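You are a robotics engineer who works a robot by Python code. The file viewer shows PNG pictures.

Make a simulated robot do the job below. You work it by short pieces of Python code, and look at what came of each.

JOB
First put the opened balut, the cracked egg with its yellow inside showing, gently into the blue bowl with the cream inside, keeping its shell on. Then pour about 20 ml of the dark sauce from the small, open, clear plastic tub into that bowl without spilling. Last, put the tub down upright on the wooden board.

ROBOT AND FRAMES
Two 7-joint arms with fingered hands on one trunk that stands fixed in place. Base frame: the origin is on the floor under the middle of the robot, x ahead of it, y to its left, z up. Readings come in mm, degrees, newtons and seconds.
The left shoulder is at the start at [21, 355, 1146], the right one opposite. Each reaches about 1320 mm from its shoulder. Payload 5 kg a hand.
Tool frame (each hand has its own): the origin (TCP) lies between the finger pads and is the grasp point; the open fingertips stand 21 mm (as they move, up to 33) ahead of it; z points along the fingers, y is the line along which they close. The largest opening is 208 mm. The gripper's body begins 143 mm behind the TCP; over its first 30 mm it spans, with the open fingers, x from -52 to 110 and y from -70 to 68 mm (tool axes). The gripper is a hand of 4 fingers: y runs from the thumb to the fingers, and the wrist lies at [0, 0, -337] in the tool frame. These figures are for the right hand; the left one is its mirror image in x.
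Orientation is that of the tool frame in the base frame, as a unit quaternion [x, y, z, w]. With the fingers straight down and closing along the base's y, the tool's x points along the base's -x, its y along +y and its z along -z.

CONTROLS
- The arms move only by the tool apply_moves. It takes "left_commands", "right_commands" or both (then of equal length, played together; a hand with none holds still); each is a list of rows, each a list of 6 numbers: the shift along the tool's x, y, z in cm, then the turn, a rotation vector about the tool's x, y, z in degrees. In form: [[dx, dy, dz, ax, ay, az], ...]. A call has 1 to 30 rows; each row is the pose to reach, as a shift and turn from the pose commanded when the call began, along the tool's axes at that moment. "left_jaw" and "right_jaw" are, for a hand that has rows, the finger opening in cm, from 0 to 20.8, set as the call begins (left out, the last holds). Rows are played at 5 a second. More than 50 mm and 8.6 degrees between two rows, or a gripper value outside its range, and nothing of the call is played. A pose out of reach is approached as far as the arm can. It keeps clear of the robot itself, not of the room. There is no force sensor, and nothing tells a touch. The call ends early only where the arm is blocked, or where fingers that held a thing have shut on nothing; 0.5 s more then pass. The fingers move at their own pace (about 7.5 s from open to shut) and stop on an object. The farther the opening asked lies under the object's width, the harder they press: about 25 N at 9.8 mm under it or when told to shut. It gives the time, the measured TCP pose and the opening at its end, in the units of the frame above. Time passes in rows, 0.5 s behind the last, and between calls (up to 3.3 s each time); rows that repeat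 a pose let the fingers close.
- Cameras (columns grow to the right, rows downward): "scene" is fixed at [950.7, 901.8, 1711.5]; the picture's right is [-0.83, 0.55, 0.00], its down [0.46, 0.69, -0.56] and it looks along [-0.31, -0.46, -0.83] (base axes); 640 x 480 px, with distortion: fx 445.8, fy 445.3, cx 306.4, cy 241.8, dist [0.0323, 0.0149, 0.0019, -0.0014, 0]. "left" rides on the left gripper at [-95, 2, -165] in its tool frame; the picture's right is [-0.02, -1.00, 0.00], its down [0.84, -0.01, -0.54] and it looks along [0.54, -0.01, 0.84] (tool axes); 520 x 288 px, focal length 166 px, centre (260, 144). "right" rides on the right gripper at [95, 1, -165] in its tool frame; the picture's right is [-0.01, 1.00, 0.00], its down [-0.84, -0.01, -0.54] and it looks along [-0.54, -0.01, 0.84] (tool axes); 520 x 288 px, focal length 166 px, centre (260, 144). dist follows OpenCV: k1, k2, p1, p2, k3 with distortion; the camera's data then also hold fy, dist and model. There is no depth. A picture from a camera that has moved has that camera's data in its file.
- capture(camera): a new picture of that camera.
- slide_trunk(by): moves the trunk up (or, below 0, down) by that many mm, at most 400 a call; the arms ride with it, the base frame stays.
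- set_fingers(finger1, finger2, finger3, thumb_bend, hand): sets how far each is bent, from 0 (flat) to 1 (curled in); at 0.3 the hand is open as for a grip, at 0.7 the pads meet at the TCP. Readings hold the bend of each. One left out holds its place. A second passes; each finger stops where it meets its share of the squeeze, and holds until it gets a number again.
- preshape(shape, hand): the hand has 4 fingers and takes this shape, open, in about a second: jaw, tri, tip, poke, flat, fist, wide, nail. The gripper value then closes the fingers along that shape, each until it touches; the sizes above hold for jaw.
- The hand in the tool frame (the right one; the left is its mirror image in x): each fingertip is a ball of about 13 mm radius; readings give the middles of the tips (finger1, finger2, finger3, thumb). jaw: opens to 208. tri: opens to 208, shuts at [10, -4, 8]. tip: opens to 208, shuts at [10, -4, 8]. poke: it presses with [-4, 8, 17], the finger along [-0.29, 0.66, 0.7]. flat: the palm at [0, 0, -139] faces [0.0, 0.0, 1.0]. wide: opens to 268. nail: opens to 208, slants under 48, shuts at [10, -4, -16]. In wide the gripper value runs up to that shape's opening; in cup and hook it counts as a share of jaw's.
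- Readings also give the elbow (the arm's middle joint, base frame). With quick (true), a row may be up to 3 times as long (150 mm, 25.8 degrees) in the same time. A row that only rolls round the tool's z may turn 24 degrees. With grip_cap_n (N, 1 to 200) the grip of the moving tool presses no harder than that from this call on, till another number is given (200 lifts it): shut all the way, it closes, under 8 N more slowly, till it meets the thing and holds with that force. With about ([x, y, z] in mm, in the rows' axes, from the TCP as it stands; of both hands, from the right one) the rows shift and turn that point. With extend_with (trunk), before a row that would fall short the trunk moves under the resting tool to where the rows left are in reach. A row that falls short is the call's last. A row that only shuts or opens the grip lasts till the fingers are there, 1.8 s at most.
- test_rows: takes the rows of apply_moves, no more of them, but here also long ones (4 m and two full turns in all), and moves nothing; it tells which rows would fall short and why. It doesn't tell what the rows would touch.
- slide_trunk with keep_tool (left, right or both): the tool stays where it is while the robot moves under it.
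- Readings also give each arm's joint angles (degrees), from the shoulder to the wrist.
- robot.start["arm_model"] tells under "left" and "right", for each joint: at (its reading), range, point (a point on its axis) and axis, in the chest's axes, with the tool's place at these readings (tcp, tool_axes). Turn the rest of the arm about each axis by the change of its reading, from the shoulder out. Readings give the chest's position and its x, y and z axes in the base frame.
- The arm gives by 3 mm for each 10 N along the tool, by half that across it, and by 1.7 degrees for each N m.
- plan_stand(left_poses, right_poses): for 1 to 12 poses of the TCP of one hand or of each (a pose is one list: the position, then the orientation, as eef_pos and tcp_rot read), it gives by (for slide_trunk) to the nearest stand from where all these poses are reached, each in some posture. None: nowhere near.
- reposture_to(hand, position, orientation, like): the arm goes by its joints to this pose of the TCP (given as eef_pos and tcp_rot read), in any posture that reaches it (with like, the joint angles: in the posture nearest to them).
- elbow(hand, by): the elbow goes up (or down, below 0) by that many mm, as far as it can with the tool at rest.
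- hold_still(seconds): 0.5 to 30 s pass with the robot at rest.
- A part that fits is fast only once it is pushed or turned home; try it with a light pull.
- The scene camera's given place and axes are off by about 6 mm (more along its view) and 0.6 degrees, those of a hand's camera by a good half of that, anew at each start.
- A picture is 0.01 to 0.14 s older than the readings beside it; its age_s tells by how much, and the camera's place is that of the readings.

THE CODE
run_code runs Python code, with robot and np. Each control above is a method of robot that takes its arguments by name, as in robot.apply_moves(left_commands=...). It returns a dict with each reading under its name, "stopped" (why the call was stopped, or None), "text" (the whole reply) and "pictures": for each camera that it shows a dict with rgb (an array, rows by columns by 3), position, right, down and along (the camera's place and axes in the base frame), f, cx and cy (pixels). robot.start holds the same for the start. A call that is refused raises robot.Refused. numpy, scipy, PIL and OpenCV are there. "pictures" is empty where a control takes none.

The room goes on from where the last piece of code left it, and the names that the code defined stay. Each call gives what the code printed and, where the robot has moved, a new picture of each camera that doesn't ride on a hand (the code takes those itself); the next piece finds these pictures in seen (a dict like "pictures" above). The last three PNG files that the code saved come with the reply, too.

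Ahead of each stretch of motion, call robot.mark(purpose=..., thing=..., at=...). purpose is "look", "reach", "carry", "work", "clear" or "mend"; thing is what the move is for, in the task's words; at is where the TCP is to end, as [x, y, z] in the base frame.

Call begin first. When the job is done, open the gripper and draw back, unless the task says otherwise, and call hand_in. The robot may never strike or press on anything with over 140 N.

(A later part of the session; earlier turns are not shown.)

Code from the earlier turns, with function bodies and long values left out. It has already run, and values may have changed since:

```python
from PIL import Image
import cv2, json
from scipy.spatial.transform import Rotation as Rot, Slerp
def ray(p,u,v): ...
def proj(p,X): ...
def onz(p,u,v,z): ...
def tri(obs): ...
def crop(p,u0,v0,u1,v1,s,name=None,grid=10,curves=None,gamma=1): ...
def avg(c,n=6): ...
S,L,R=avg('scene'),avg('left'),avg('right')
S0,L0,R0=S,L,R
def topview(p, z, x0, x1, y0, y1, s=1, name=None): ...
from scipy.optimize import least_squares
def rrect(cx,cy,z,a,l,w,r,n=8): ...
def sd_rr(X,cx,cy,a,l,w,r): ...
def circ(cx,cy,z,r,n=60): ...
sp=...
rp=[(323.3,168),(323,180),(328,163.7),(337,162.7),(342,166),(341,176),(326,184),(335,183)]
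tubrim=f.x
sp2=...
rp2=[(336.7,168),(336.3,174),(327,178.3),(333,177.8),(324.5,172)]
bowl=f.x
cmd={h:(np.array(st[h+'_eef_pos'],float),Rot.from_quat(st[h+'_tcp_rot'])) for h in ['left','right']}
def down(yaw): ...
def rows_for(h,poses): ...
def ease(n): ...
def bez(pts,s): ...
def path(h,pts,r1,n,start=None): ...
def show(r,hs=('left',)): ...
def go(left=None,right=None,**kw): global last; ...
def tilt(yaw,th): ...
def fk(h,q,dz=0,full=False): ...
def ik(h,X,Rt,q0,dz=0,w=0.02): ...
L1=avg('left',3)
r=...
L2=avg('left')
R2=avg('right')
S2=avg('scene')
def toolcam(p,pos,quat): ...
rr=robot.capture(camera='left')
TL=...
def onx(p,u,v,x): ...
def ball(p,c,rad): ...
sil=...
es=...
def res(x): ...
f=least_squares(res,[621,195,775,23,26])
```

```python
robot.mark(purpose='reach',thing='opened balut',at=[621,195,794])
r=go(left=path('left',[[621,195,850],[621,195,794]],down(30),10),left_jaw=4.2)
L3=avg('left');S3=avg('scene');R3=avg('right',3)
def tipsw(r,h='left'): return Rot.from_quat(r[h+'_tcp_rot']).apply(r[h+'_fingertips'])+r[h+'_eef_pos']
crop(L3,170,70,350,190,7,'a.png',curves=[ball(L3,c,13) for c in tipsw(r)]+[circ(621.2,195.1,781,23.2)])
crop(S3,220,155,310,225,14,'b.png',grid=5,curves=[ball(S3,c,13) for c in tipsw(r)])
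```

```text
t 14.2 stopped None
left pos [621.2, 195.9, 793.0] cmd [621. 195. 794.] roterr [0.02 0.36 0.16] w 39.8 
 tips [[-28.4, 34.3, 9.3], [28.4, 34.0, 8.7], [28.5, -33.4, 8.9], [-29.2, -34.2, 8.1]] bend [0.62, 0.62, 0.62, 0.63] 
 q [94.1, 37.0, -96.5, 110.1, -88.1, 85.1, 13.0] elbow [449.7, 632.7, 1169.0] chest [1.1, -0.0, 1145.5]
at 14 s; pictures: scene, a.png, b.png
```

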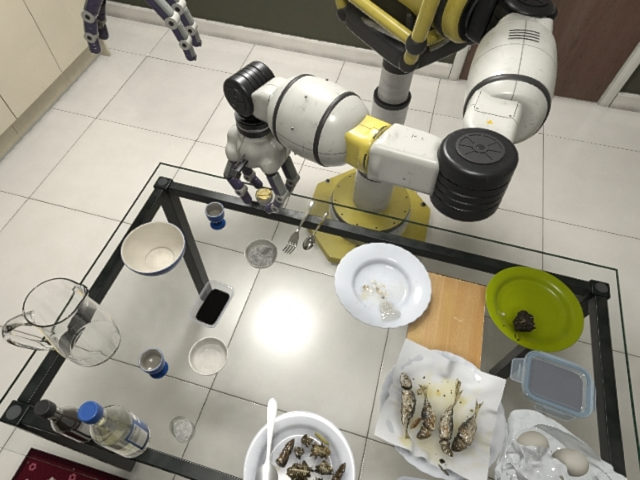

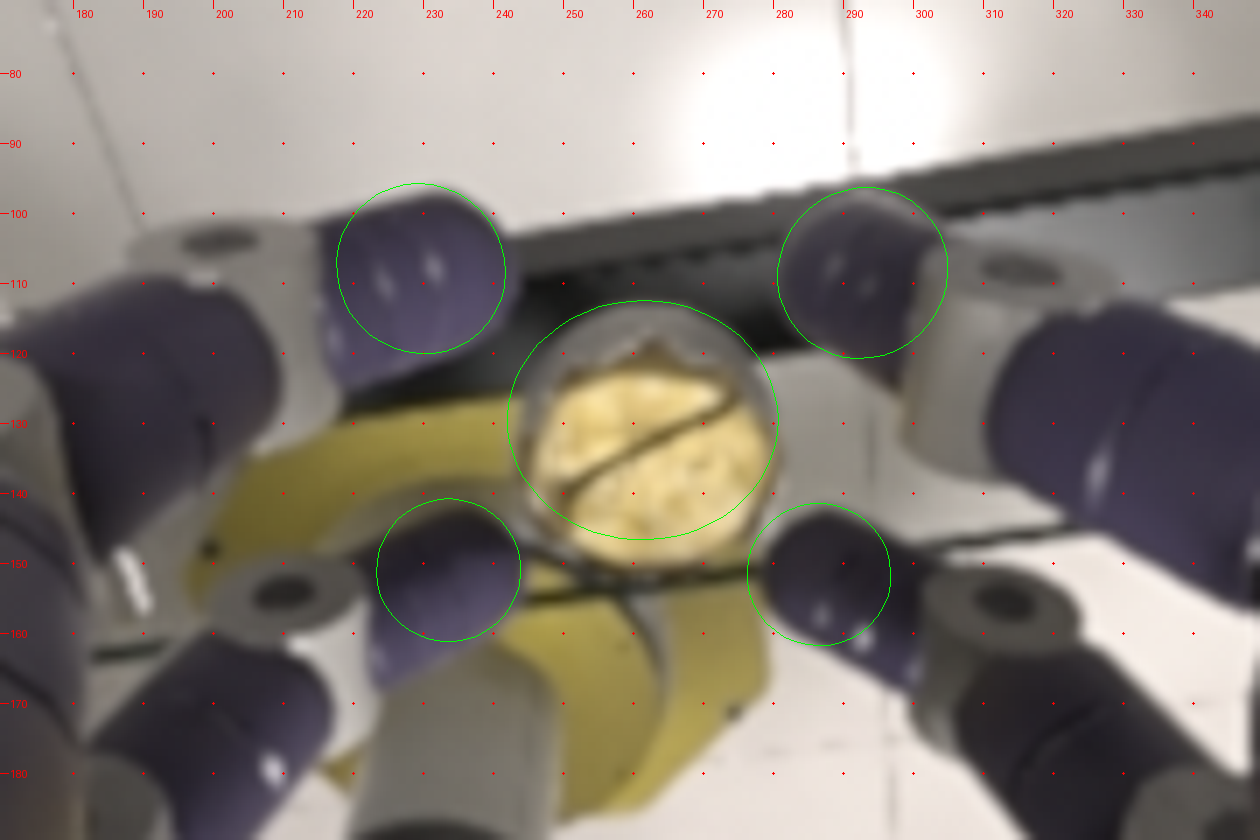

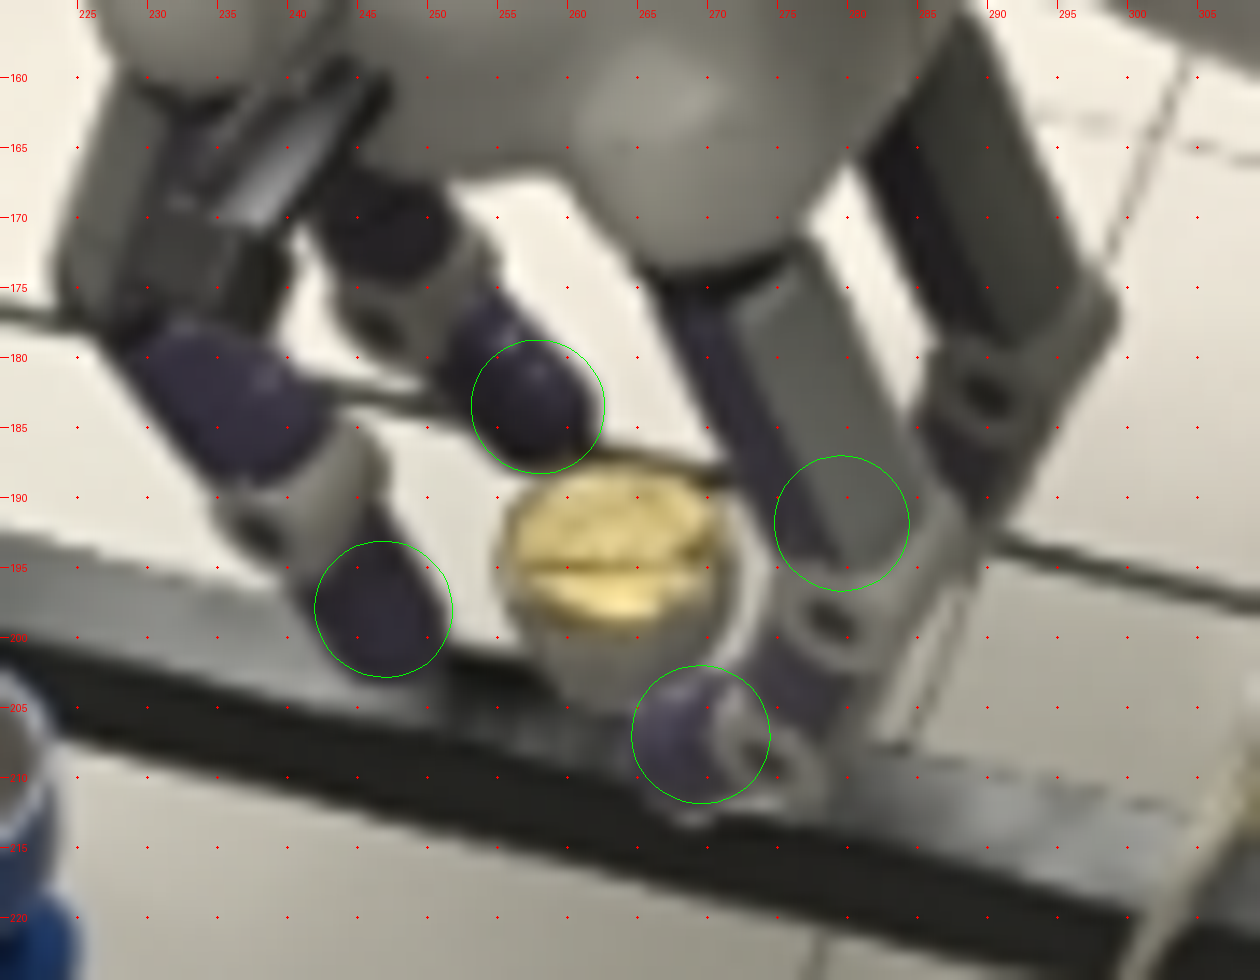

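```python
r=go(left=[cmd['left']],left_jaw=0,grip_cap_n=3)
L4=avg('left');S4=avg('scene',3)
crop(L4,170,70,350,190,7,'a.png',curves=[ball(L4,c,13) for c in tipsw(r)]+[circ(621.2,195.1,781,23.2)])
crop(S4,220,155,310,225,14,'b.png',grid=5)
print(robot.capture(camera='left')['text'])
```

```text
t 15.6 stopped None
left pos [621.1, 195.9, 793.0] cmd [621. 195. 794.] roterr [0.02 0.36 0.16] w 10.8 
 tips [[-28.3, 18.1, 7.9], [29.3, 20.0, 9.3], [29.5, -19.1, 8.1], [-30.4, -17.7, 8.0]] bend [0.68, 0.67, 0.67, 0.68] 
 q [94.1, 37.1, -96.5, 110.1, -88.2, 85.1, 13.0] elbow [449.7, 632.7, 1169.0] chest [1.1, -0.1, 1145.4]
taken
at 16 s; pictures: scene, a.png, b.png
```

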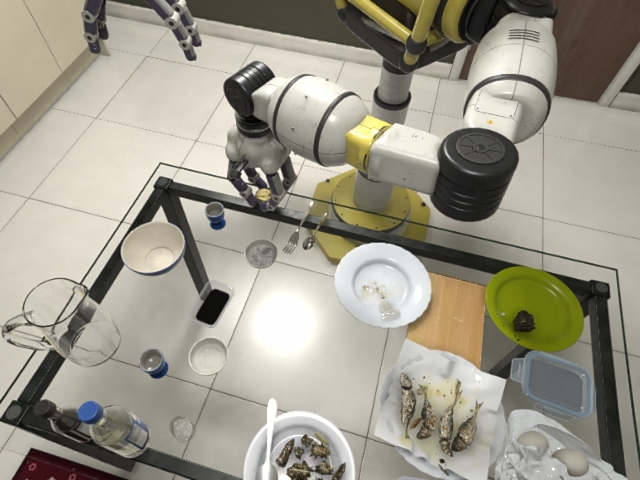

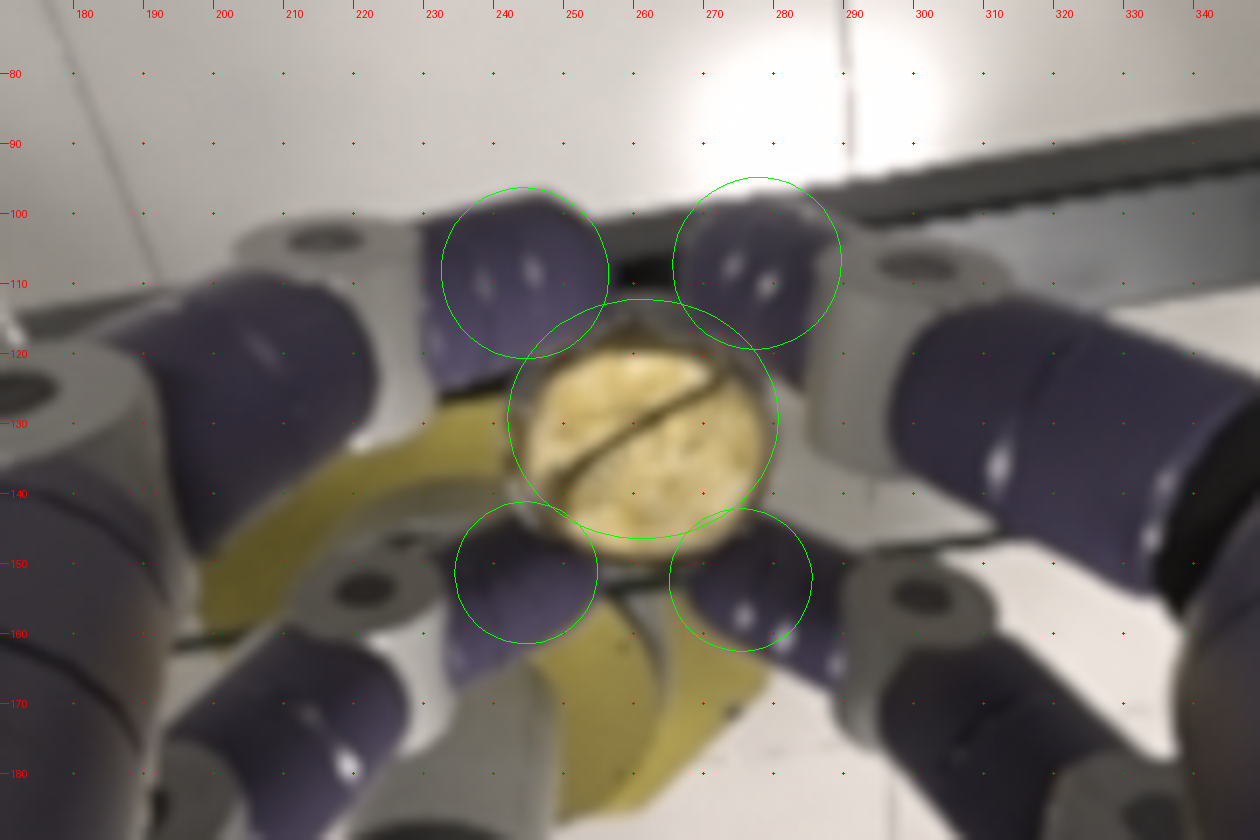

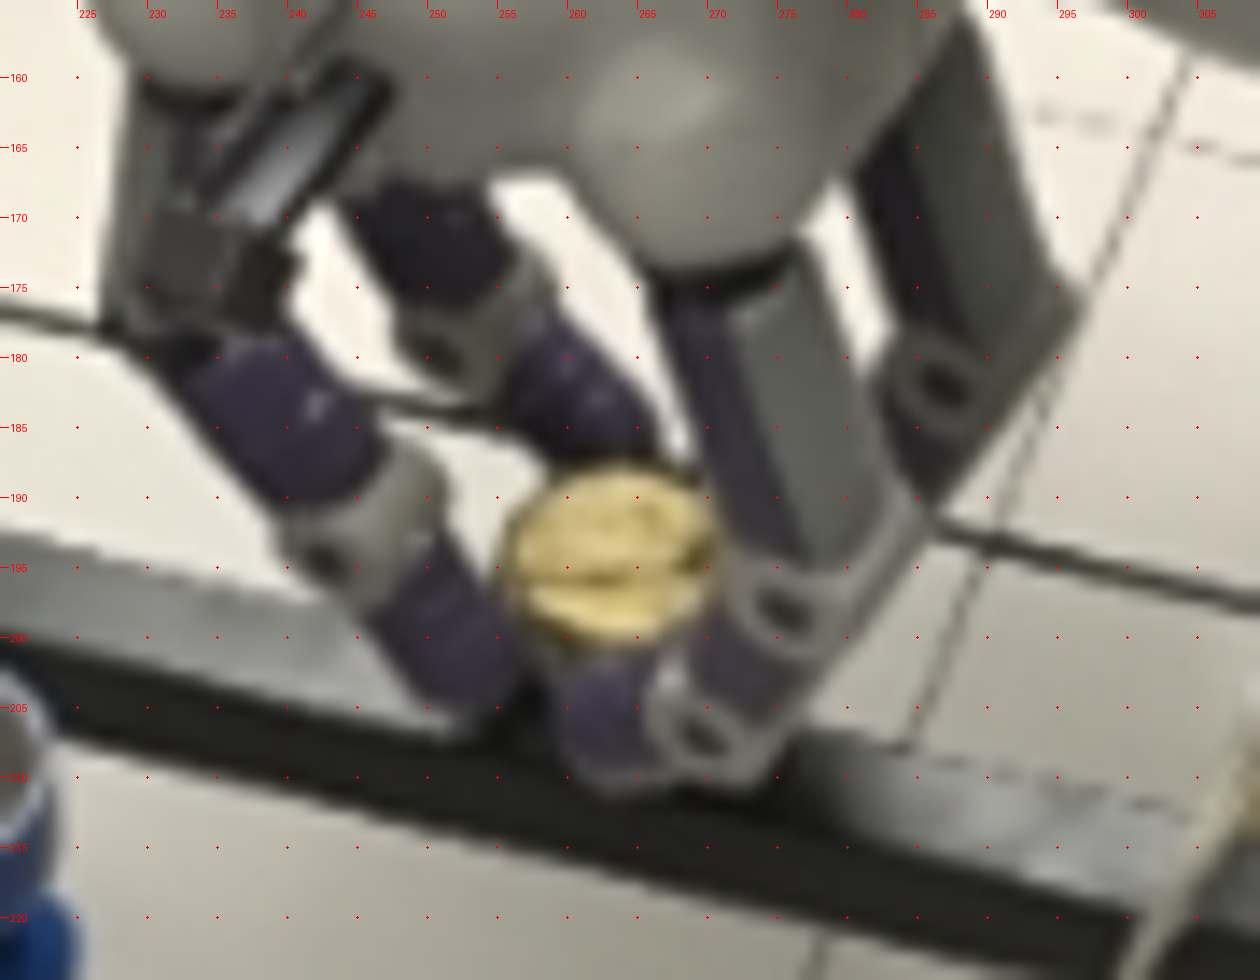

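```python
robot.mark(purpose='carry',thing='opened balut',at=[934,212,803])
r=go(left=path('left',[[621,195,808]],down(30),4))
L5=avg('left');S5=avg('scene',3)
crop(L5,170,70,350,190,7,'a.png')
crop(S5,220,155,310,225,14,'b.png',grid=5)
pp=path('left',[[621,195,900],[700,198,905],[934,212,915],[934,212,885]],down(30),18)
print(np.array([p for p,_ in pp]).round())
print(robot.test_rows(left_commands=rows_for('left',pp+[([934,212,800],down(30))]))['text'])
```

```text
t 17.0 stopped None
left pos [621.2, 195.0, 808.3] cmd [621. 195. 808.] roterr [0.02 0.36 0.16] w 10.8 
 tips [[-28.3, 18.1, 7.9], [28.7, 18.9, 8.8], [29.5, -19.1, 8.1], [-30.1, -16.8, 8.2]] bend [0.68, 0.67, 0.67, 0.68] 
 q [94.9, 37.0, -95.7, 110.2, -87.1, 86.0, 13.0] elbow [451.6, 632.0, 1172.4] chest [1.1, -0.1, 1145.5]
[[621. 195. 811.]
 [621. 195. 819.]
 [623. 195. 830.]
 [628. 195. 844.]
 [637. 196. 859.]
 [654. 196. 873.]
 [678. 198. 884.]
 [710. 199. 893.]
 [748. 201. 899.]
 [791. 204. 902.]
 [832. 206. 903.]
 [869. 208. 902.]
 [898. 210. 900.]
 [917. 211. 896.]
 [928. 212. 892.]
 [933. 212. 888.]
 [934. 212. 886.]
 [934. 212. 885.]]
every row is in reach
left fingertips at the last pose, as now bent (base frame): [[950.0, 242.0, 792.0], [899.0, 214.0, 791.0], [919.0, 180.0, 792.0], [969.0, 212.0, 792.0]]
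at 17 s; pictures: scene, a.png, b.png
```

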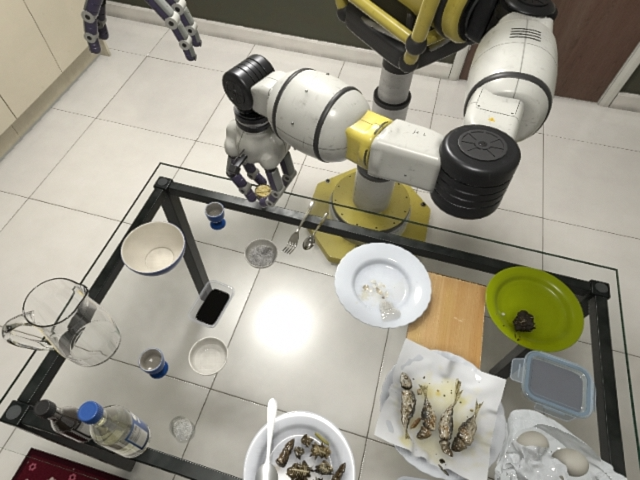

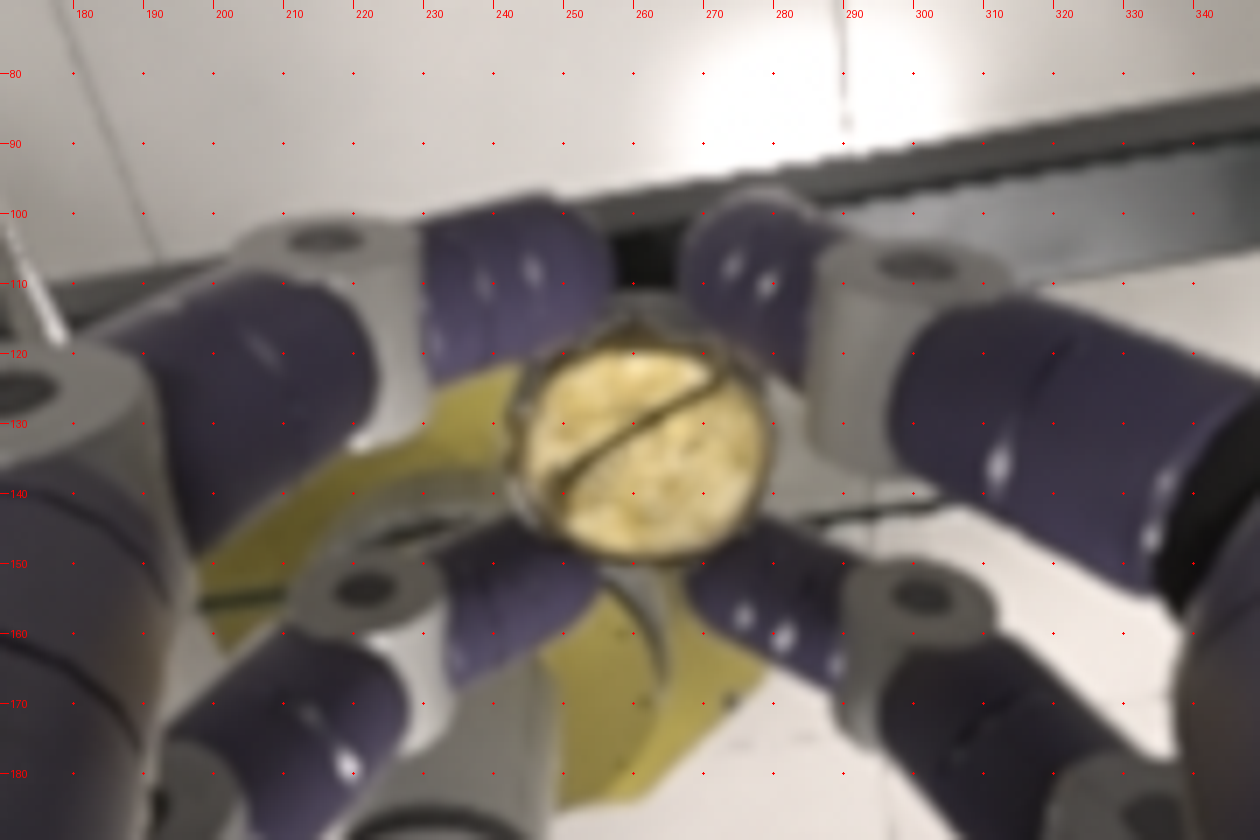

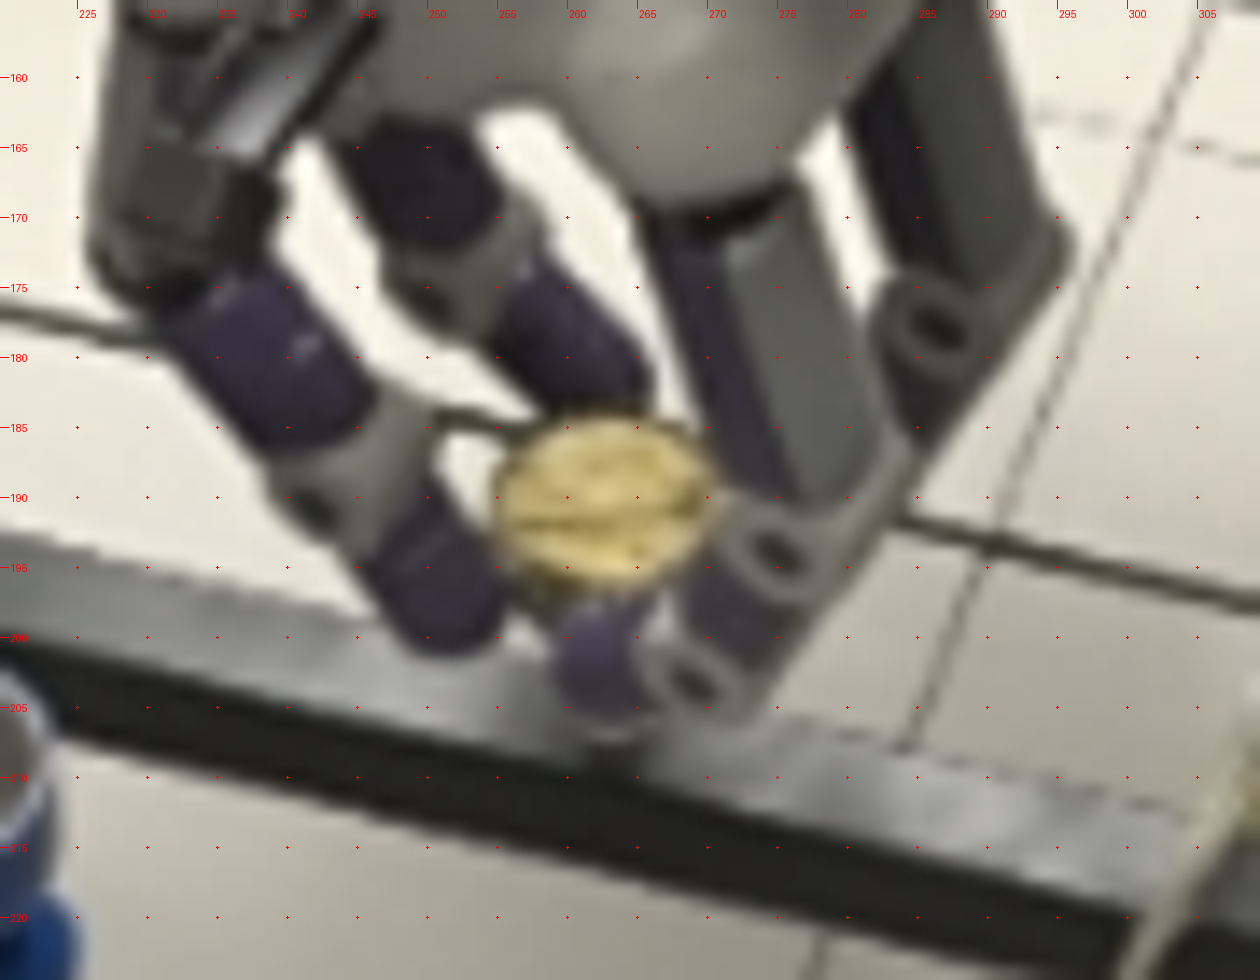

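```python
pp=path('left',[[621,195,900],[700,198,905],[934,212,915],[934,212,880]],down(30),20)
r=go(left=pp)
L6=avg('left');S6=avg('scene');R6=avg('right')
crop(L6,0,0,520,288,3,'a.png',grid=50,curves=[circ(*bowl),circ(933.6,212,762,34),rrect(*tubrim)])
crop(L6,195,45,325,170,8,'b.png',curves=[circ(*bowl),circ(933.6,212,762,34)])
```

```text
t 21.2 stopped None
left pos [934.5, 212.2, 879.6] cmd [934. 212. 880.] roterr [0.22 0.06 0.13] w 10.8 
 tips [[-28.3, 18.1, 7.9], [28.7, 18.9, 8.8], [29.5, -19.1, 8.1], [-30.1, -16.8, 8.2]] bend [0.68, 0.67, 0.67, 0.68] 
 q [96.1, 13.6, -93.7, 47.2, -84.4, 92.5, -26.3] elbow [520.5, 439.8, 1194.4] chest [1.1, -0.1, 1146.0]
at 21 s; pictures: scene, a.png, b.png
```

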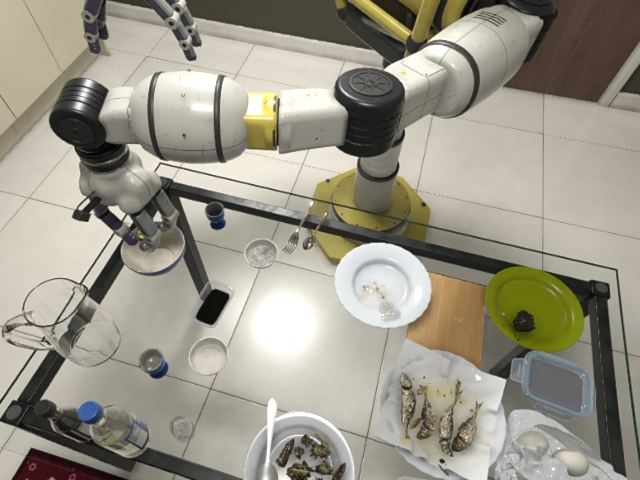

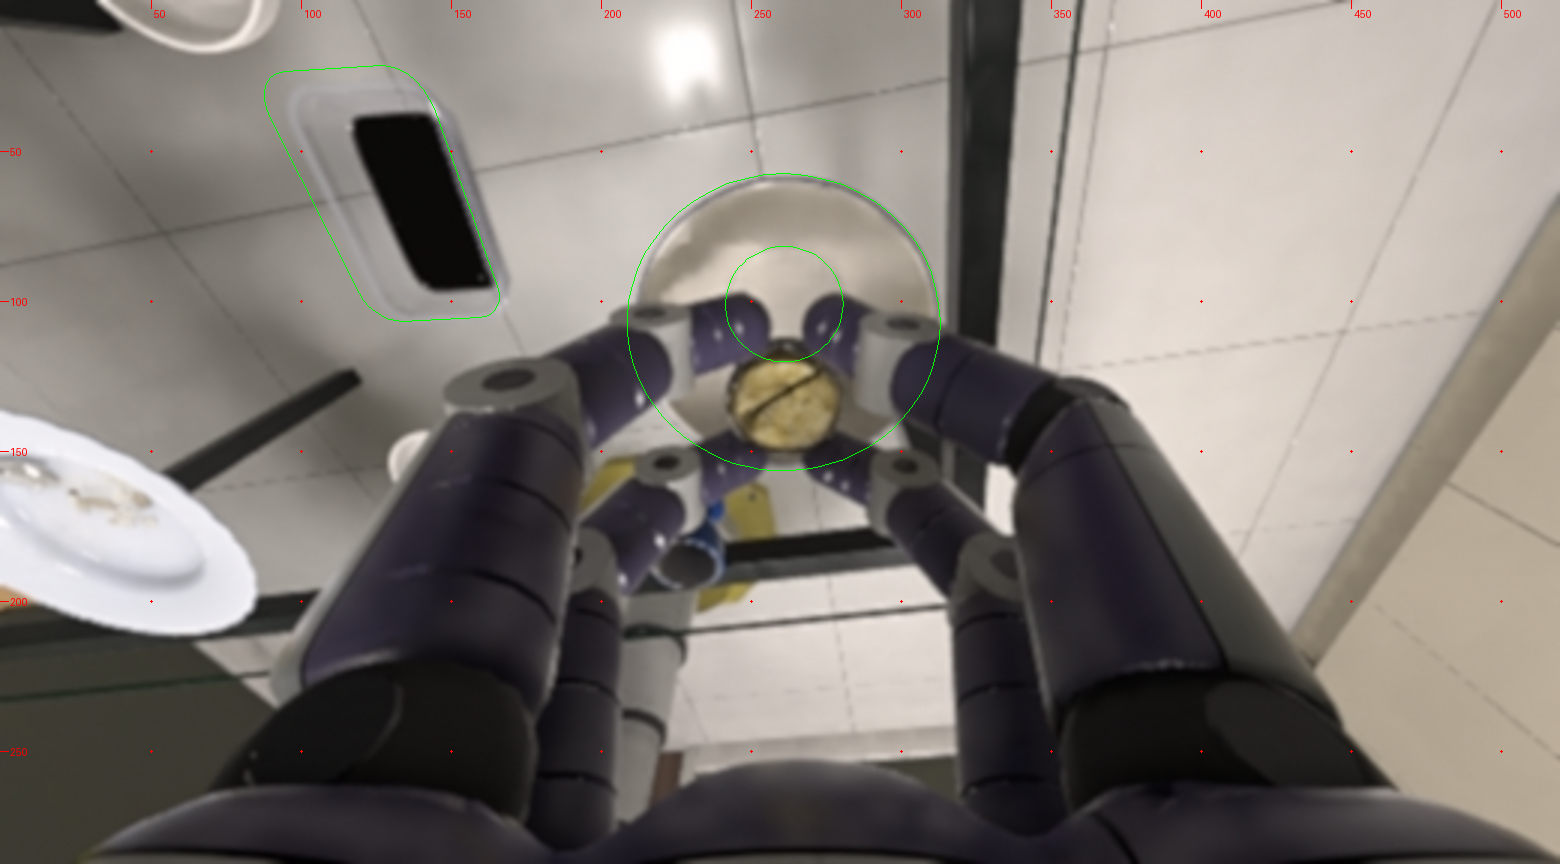

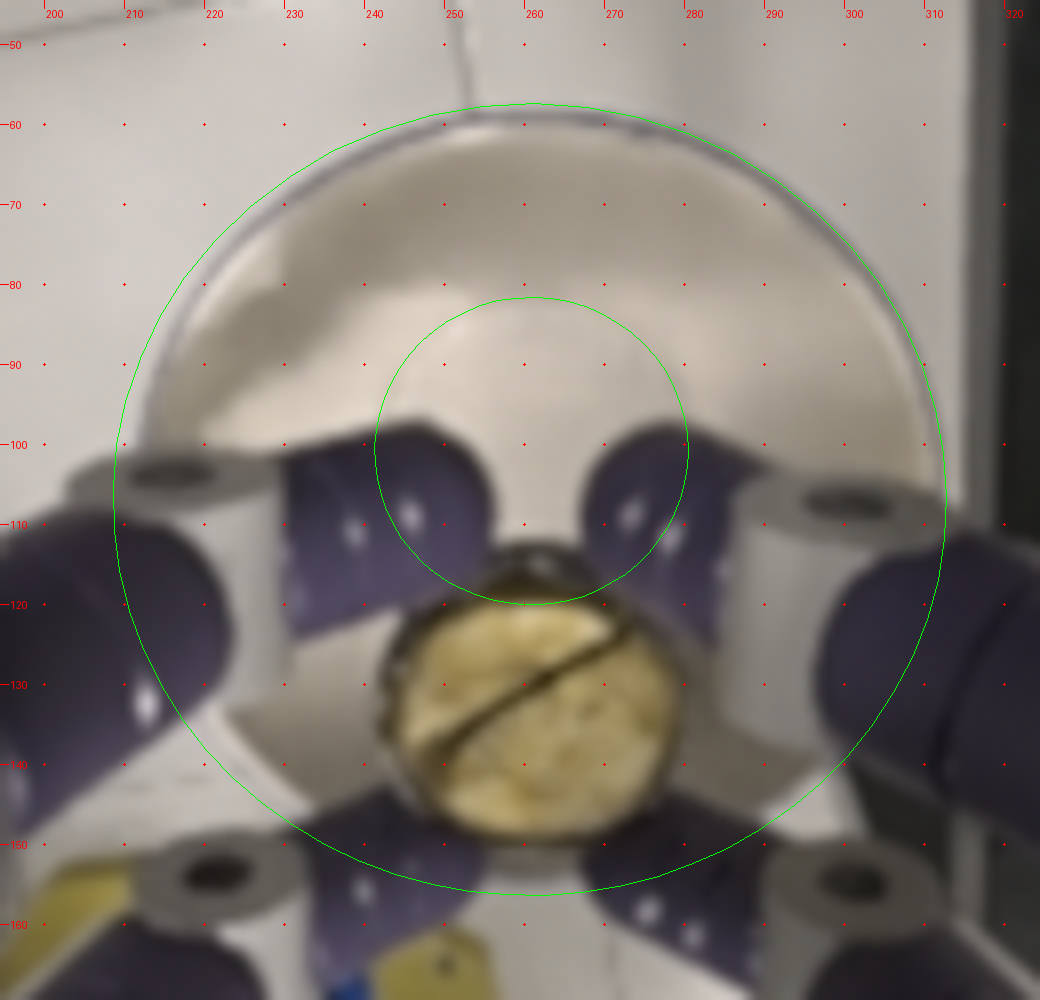

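```python
def sheet(items,name,cols=3):
    ims=[crop(*it[:6],grid=it[6] if len(it)>6 else 5) for it in items]
    w=max(i.width for i in ims);h=max(i.height for i in ims)
    out=Image.new('RGB',(w*cols,h*((len(ims)+cols-1)//cols)))
    for k,i in enumerate(ims): out.paste(i,((k%cols)*w,(k//cols)*h))
    out.save(name)
def around(p,X,hw=20,s=11):
    u,v=proj(p,X)[0].round().astype(int);u=max(u,hw);v=max(v,hw);return (p,u-hw,v-hw,u+hw,v+hw,s)
crop(L6,80,15,185,115,11,'a.png',grid=5)
sheet([around(p,[761,188,795],24,10) for p in [S0,L0,R0,R2,L2,L6]],'b.png')
sheet([around(p,[812,-65,745],24,10) for p in [S0,L0,R0,R2,L2,L1]],'c.png')
```

```text
at 21 s; pictures: a.png, b.png, c.png
```

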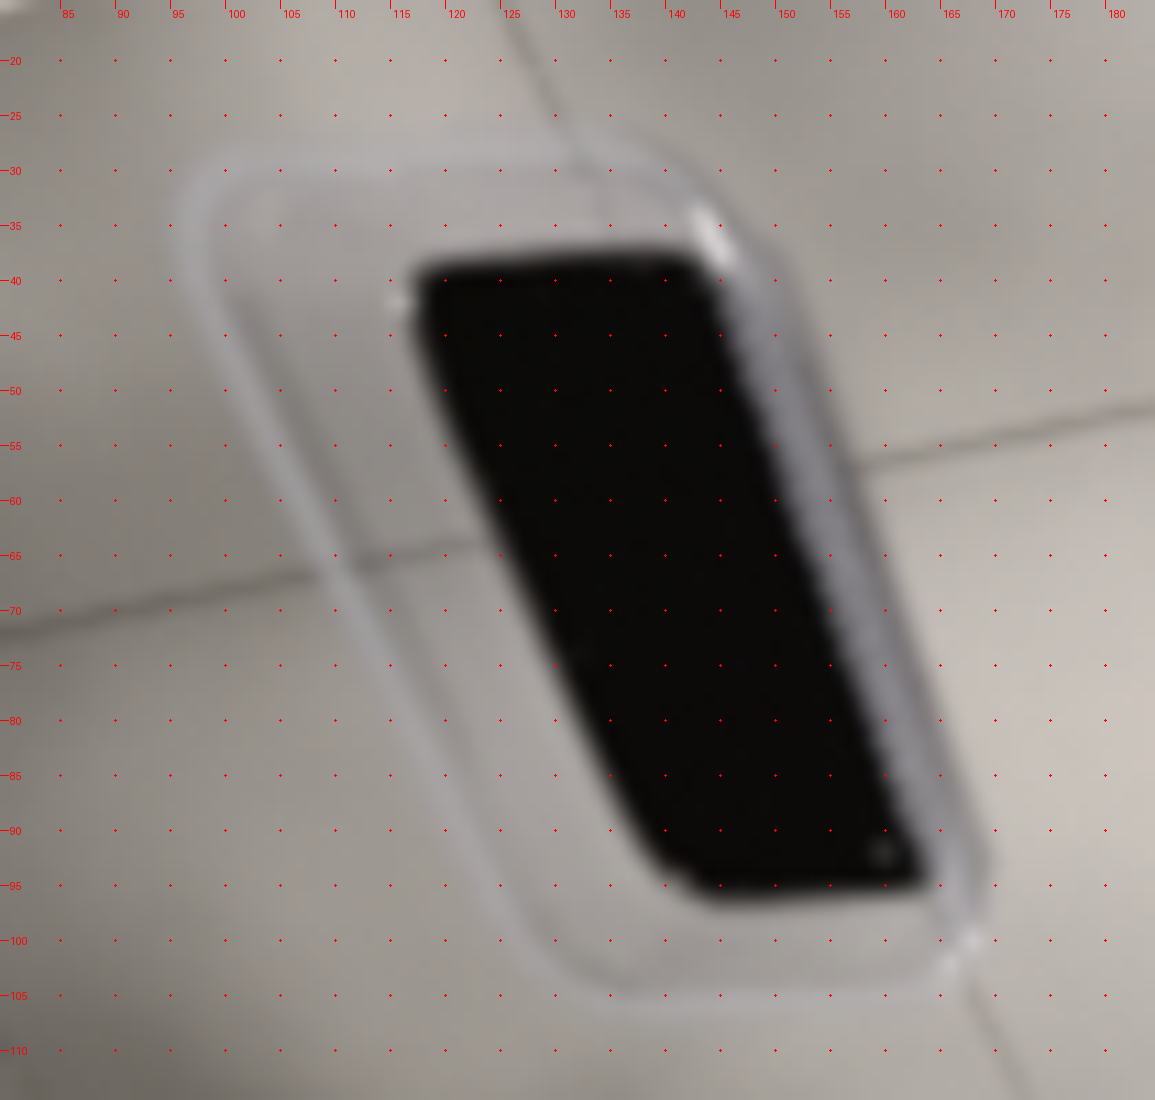

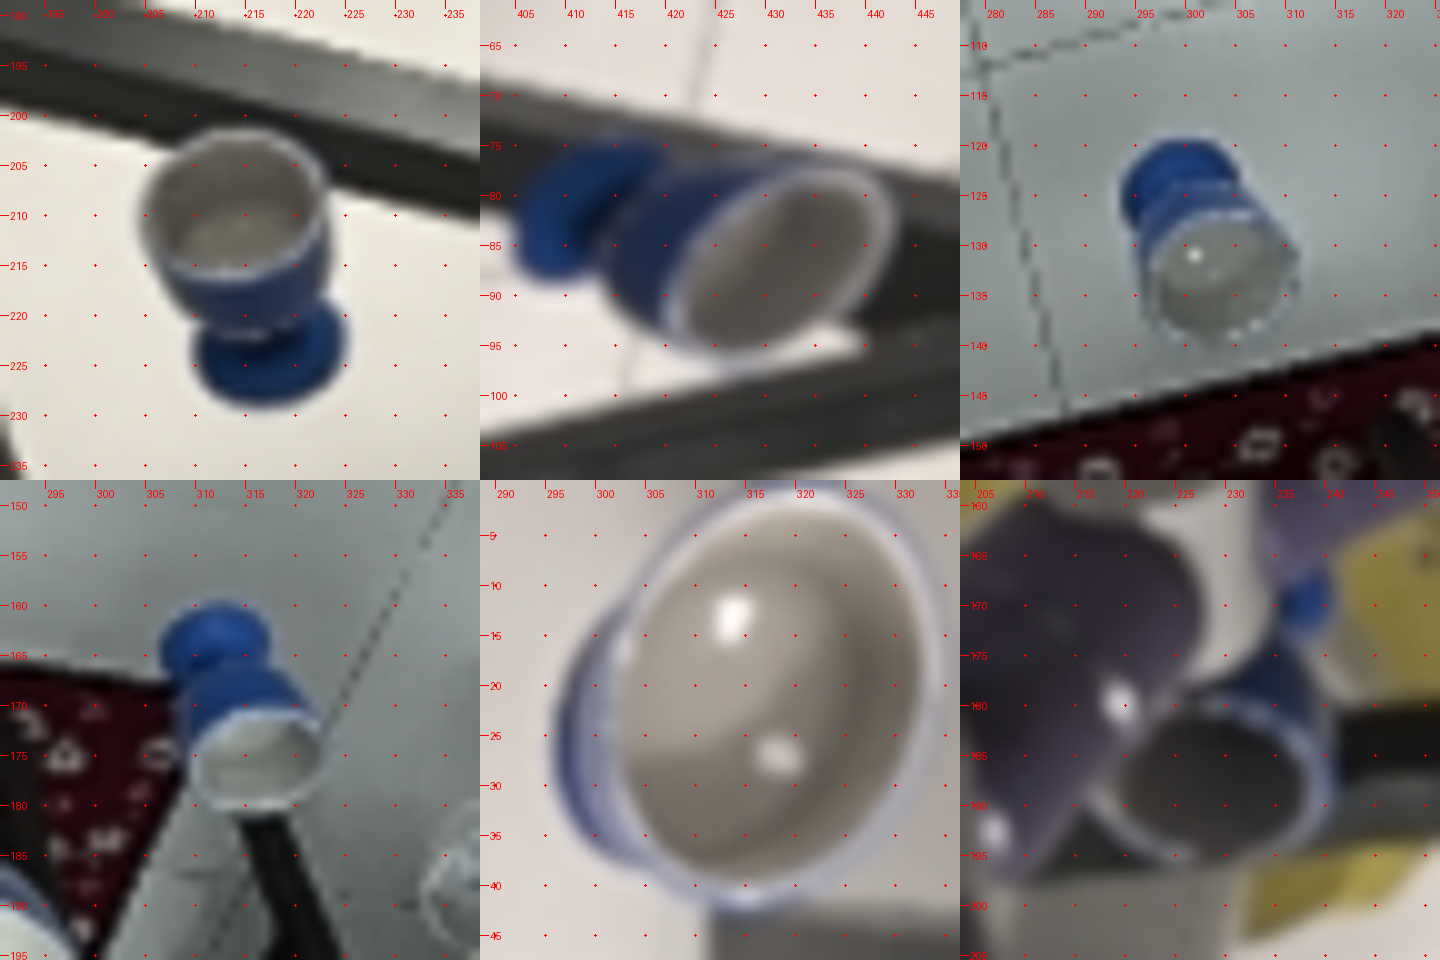

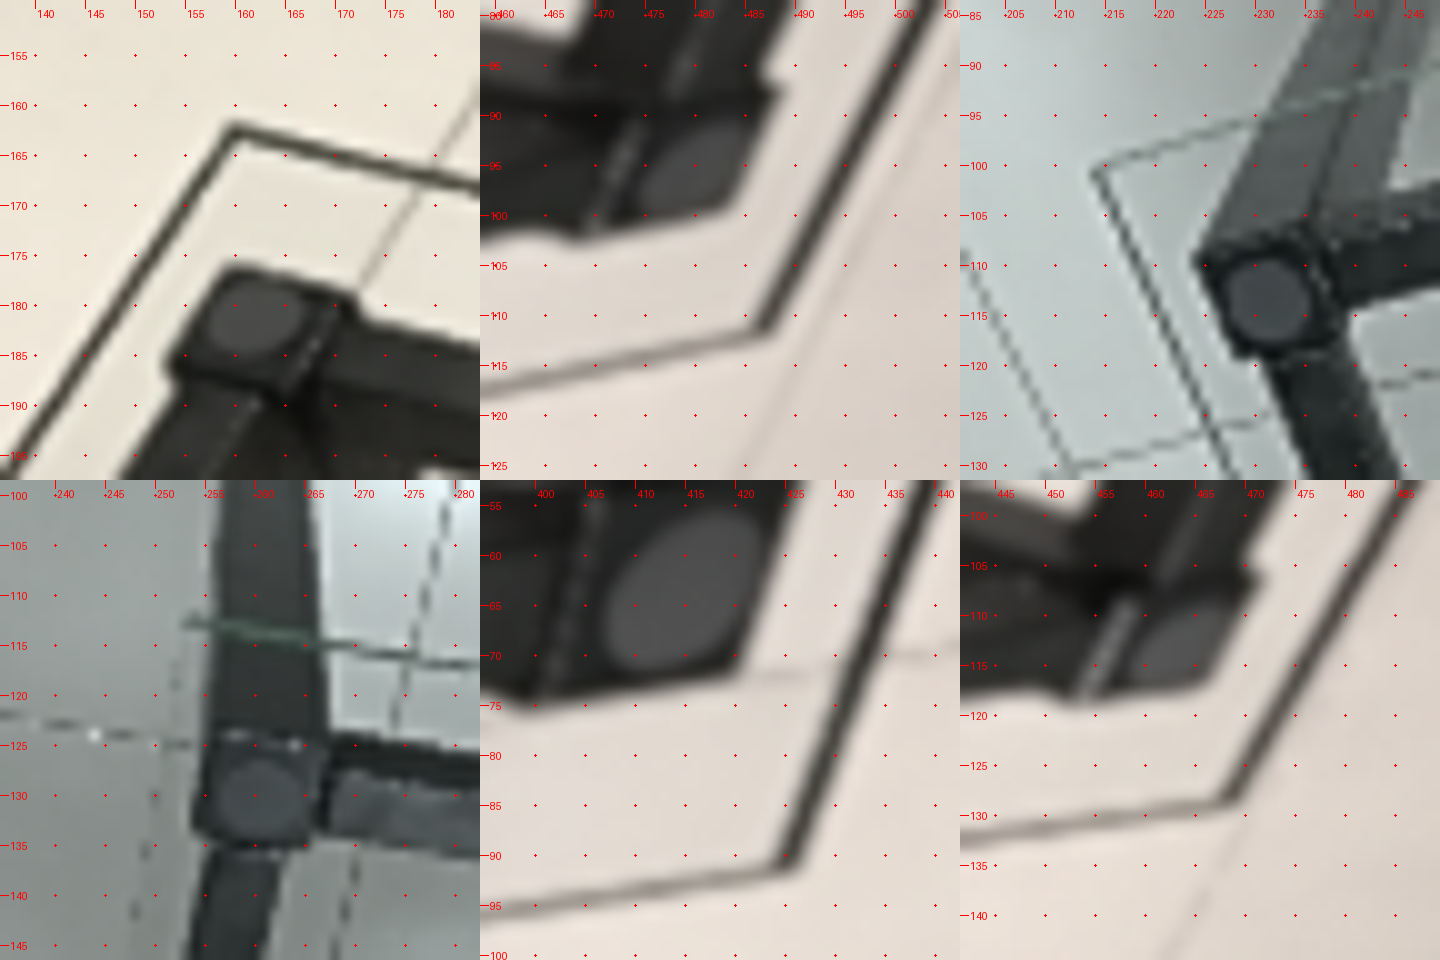

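```python
PIC={'S':(S0,'s'),'L0':(L0,'l'),'L1':(L1,'l'),'L2':(L2,'l'),'L3':(L3,'l'),'L6':(L6,'l'),'R0':(R0,'r'),'R2':(R2,'r')}
# features: name -> [type, init, {pic:[(u,v,offset)]}]
F={}
F['corner']=['pt',[800,-103,748],{'S':[(159.9,162.5)],'L0':[(486.8,111.8)],'R0':[(214,100.6)],'R2':[(253.3,112.5)],'L2':[(425.2,91.3)],'L1':[(468,128.8)]}]
F['cap']=['pt',[823,-36,740],{'S':[(161.9,181.3)],'L0':[(479.3,95)],'R0':[(231.4,113.4)],'R2':[(260.7,130.3)],'L2':[(414.7,63.4)],'L1':[(463.3,113.1)]}]
F['cuprim']=['pt',[761,188,811],{'S':[(213.9,209)],'L0':[(431.4,87.3)],'R0':[(303.7,133)],'R2':[(316,175.3)],'L2':[(317.7,22)],'L6':[(228.3,188.2)]}]
F['cupfoot']=['ci',[761,188,752,20],{'S':[(209.6,223.5),(211.5,227.5),(216.5,229.3),(222.5,227),(225.3,222),(223.5,218.5)],'L0':[(403.6,84),(406,78),(411,74.8),(416,74),(405.5,87.8),(409,89)],'R0':[(293.5,125),(295.5,121),(300,119.2),(304,121),(305.4,124)],'R2':[(306.5,164.5),(308.5,161),(312.5,159.6),(316,161),(317.6,164)]}]
F['bowl']=['ci',list(bowl),{'S':[(157,220.5),(140,224.6),(127,234),(120,250),(124.3,263.5),(145,272.3),(165,268.3),(178,257.3),(184.2,241),(177,227)],
  'R0':[(264,175),(267,166),(284,158.3),(297,162),(304.8,173),(298,184),(283,189),(270,185)],
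  'R2':[(260.3,201),(265,192.7),(280,188),(294,191.5),(299.6,200),(293,210),(278,213.7),(265,210)],
  'L0':[(470,0),(465.7,12),(463.6,25),(466,36),(473,42.3),(483,44),(500,40.4),(510,35.3)],
  'L6':[(212,100),(215.3,86),(224,73),(238,63),(261,58.2),(280,61.3),(296,70.7),(307,85),(312.5,103),(221,137),(230,146),(296,143),(261,155.3)]}]
F['ring']=['ci',[933.6,212,762,34],{'S':[(161,247),(150,250.7),(144.7,259),(146.5,266.5),(173.3,255),(170,249.7)],'R0':[(273.8,166),(278,169.8),(283,170.8),(288,168.7),(291.2,164)],'L0':[(466,23),(472,22),(480,17.6),(487,11.3),(494,1)],'R2':[(271.3,192.7),(275,195),(282,194.7),(285.3,193)]}]
F['tub']=['rr',list(tubrim),{'S':sp,'R0':[(u,v,-2) for u,v in rp],'L6':[(103,27.3),(115,26.8),(130,26),(95,35),(98,47),(104,60),(114,80),(122,95),(128,103.5),(137,107.3),(150,107),(160,106.3),(168.3,101),(140,28.5),(146,36)]}]
F['sauce']=['rr',[883,403,763,34,86,51,11],{'S':sp2[:5]+sp2[8:11]+sp2[13:],'R0':rp2[:4],'L6':[(122,37.8),(130,37.3),(138,36.7),(116.6,41),(119,50.5),(125,64.5),(132,80),(137,90),(141,95.5),(147,97.2),(158,96.5)]}]
F['eggtop']=['pt',[621,195,790],{'S':[(263.3,193.2)],'R0':[(330.8,90.8)],'L2':[(261.9,97.8)],'L3':[(262.3,137)]}]
FIX=[]  # fingertips seen in the scene camera
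for tcp,obs in [([620,196,940],[((-29,-40.3,8),(238.8,159.6)),((29,-40.3,8),(251.2,144.3)),((-29,40.7,8),(268.6,171.2))]),([621,195.3,793.5],[((-29,-34,8),(246.7,198.2)),((29,-34,8),(257.4,183.5)),((-29,34,8),(269.3,207.3))])]:
    for t,uv in obs: FIX.append(('S',down(30).apply(t)+tcp,uv))
def adj(p,d):
    A=np.stack([p['right'],p['down'],p['along']],1);q=dict(p)
    q['position']=p['position']+A@d[:3];B=A@Rot.from_rotvec(np.radians(d[3:])).as_matrix()
    q['right'],q['down'],q['along']=B.T;return q
def BA(verbose=True):
    names=list(PIC);cams=['s','l','r'];x0=[0.]*(18+6*len(names));idx={}
    for k,f in F.items(): idx[k]=slice(len(x0),len(x0)+len(f[1]));x0+=list(f[1])
    def pics(x): return {n:adj(PIC[n][0],x[6*cams.index(PIC[n][1]):][:6]+x[18+6*i:][:6]) for i,n in enumerate(names)}
    def res(x):
        C=pics(x);out=list(x[:18]/np.array([4,4,7,.4,.4,.4]+[2,2,2.5,.25,.25,.25]*2))+list(x[18:18+6*len(names)]/np.tile([.9,.9,.7,.22,.22,.22],len(names)))
        for n,X,uv in FIX: out+=list((proj(C[n],X)[0]-uv)/.5)
        for k,(ty,_,ob) in F.items():
            y=x[idx[k]]
            for n,pts in ob.items():
                p=C[n]
                for o in pts:
                    if ty=='pt': out+=list((proj(p,y)[0]-o)/.35)
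                    else:
                        X=onz(p,o[0],o[1],y[2]);mm=(X-p['position'])@p['along']/p['f']
                        e=np.linalg.norm(X[:2]-y[:2])-y[3] if ty=='ci' else sd_rr(X,y[0],y[1],*y[3:])
                        out.append((e-(o[2] if len(o)>2 else 0))/mm/.55)
        return np.array(out)
    f=least_squares(res,np.array(x0,float),loss='soft_l1',f_scale=2);sd=np.sqrt(np.diag(np.linalg.pinv(f.jac.T@f.jac)))
    if verbose:
        print('rms',np.sqrt(np.mean(f.fun**2)));print(f.x[:18].reshape(3,6))
        for k in F: print(k,f.x[idx[k]],'+-',sd[idx[k]])
    for k in F: F[k][1]=f.x[idx[k]]
    return pics(f.x),dict(zip(cams,f.x[:18].reshape(3,6)))
C,MOUNT=BA()
```

```text
rms 0.5387864894842773
[[-2.03 -5.35 -3.6  -0.06  0.14 -0.44]
 [ 0.42  1.11 -2.54 -0.22 -0.1  -0.04]
 [ 0.16 -0.73 -0.88  0.13 -0.02 -0.12]]
corner [ 799.35 -106.64  747.05] +- [1.15 2.02 2.26]
cap [822.39 -41.53 739.47] +- [1.11 1.89 2.23]
cuprim [759.33 185.1  812.26] +- [0.94 1.44 1.91]
cupfoot [759.18 185.73 750.35  20.45] +- [1.02 1.56 2.14 0.46]
bowl [932.6  211.01 818.7   74.51] +- [1.08 1.53 1.93 0.31]
ring [932.49 210.73 759.69  34.61] +- [1.2  1.72 2.35 0.64]
tub [879.95 402.13 779.01  33.75 111.06  75.32  17.87] +- [1.18 1.53 2.19 0.57 0.71 0.87 1.37]
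sauce [880.76 400.53 760.11  34.8   87.33  52.04  12.09] +- [1.27 1.58 2.62 0.93 0.87 1.95 1.66]
eggtop [618.97 192.72 791.98] +- [1.06 1.46 2.14]
at 21 s; pictures: none, as the robot has not moved
```

```python
pp=path('left',[[932.7,211,860],[932.7,211,803]],down(30),12)
r=go(left=pp)
L7=avg('left');S7=avg('scene');R7=avg('right')
crop(L7,175,50,345,200,7,'a.png',curves=[circ(*F['bowl'][1])])
crop(S7,112,202,192,282,12,'b.png',grid=5,curves=[circ(*bowl)])
def shift(a,b,box):
    u0,v0,u1,v1=box;g=lambda p:cv2.cvtColor(p['rgb'],cv2.COLOR_RGB2GRAY).astype(np.float32)
    W=np.array([[1,0,u0],[0,1,v0]],np.float32)
    cc,W=cv2.findTransformECC(g(a)[v0:v1,u0:u1],g(b),W,cv2.MOTION_TRANSLATION,(3,100,1e-6),None,1);return round(cc,3),W[:,2]-[u0,v0]
print('egg in hand',shift(L4,L7,(248,122,274,146)),shift(L4,L6,(248,122,274,146)),'bowl',shift(S6,S7,(125,262,185,280)))
```

```text
t 23.9 stopped None
left pos [932.5, 212.3, 803.1] cmd [932.7 211.  803. ] roterr [ 0.09 -0.33  0.13] w 10.8 
 tips [[-28.3, 18.1, 7.9], [28.7, 18.9, 8.8], [29.5, -19.1, 8.1], [-30.1, -16.8, 8.2]] bend [0.68, 0.67, 0.67, 0.68] 
 q [91.7, 14.5, -94.7, 49.2, -86.2, 87.6, -25.3] elbow [523.4, 446.1, 1156.4] chest [1.1, -0.1, 1146.0]
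egg in hand (0.98, array([-0.11,  0.09])) (0.974, array([-0.06,  0.1 ])) bowl (0.308, array([-1.25, -0.03]))
at 24 s; pictures: scene, a.png, b.png
```

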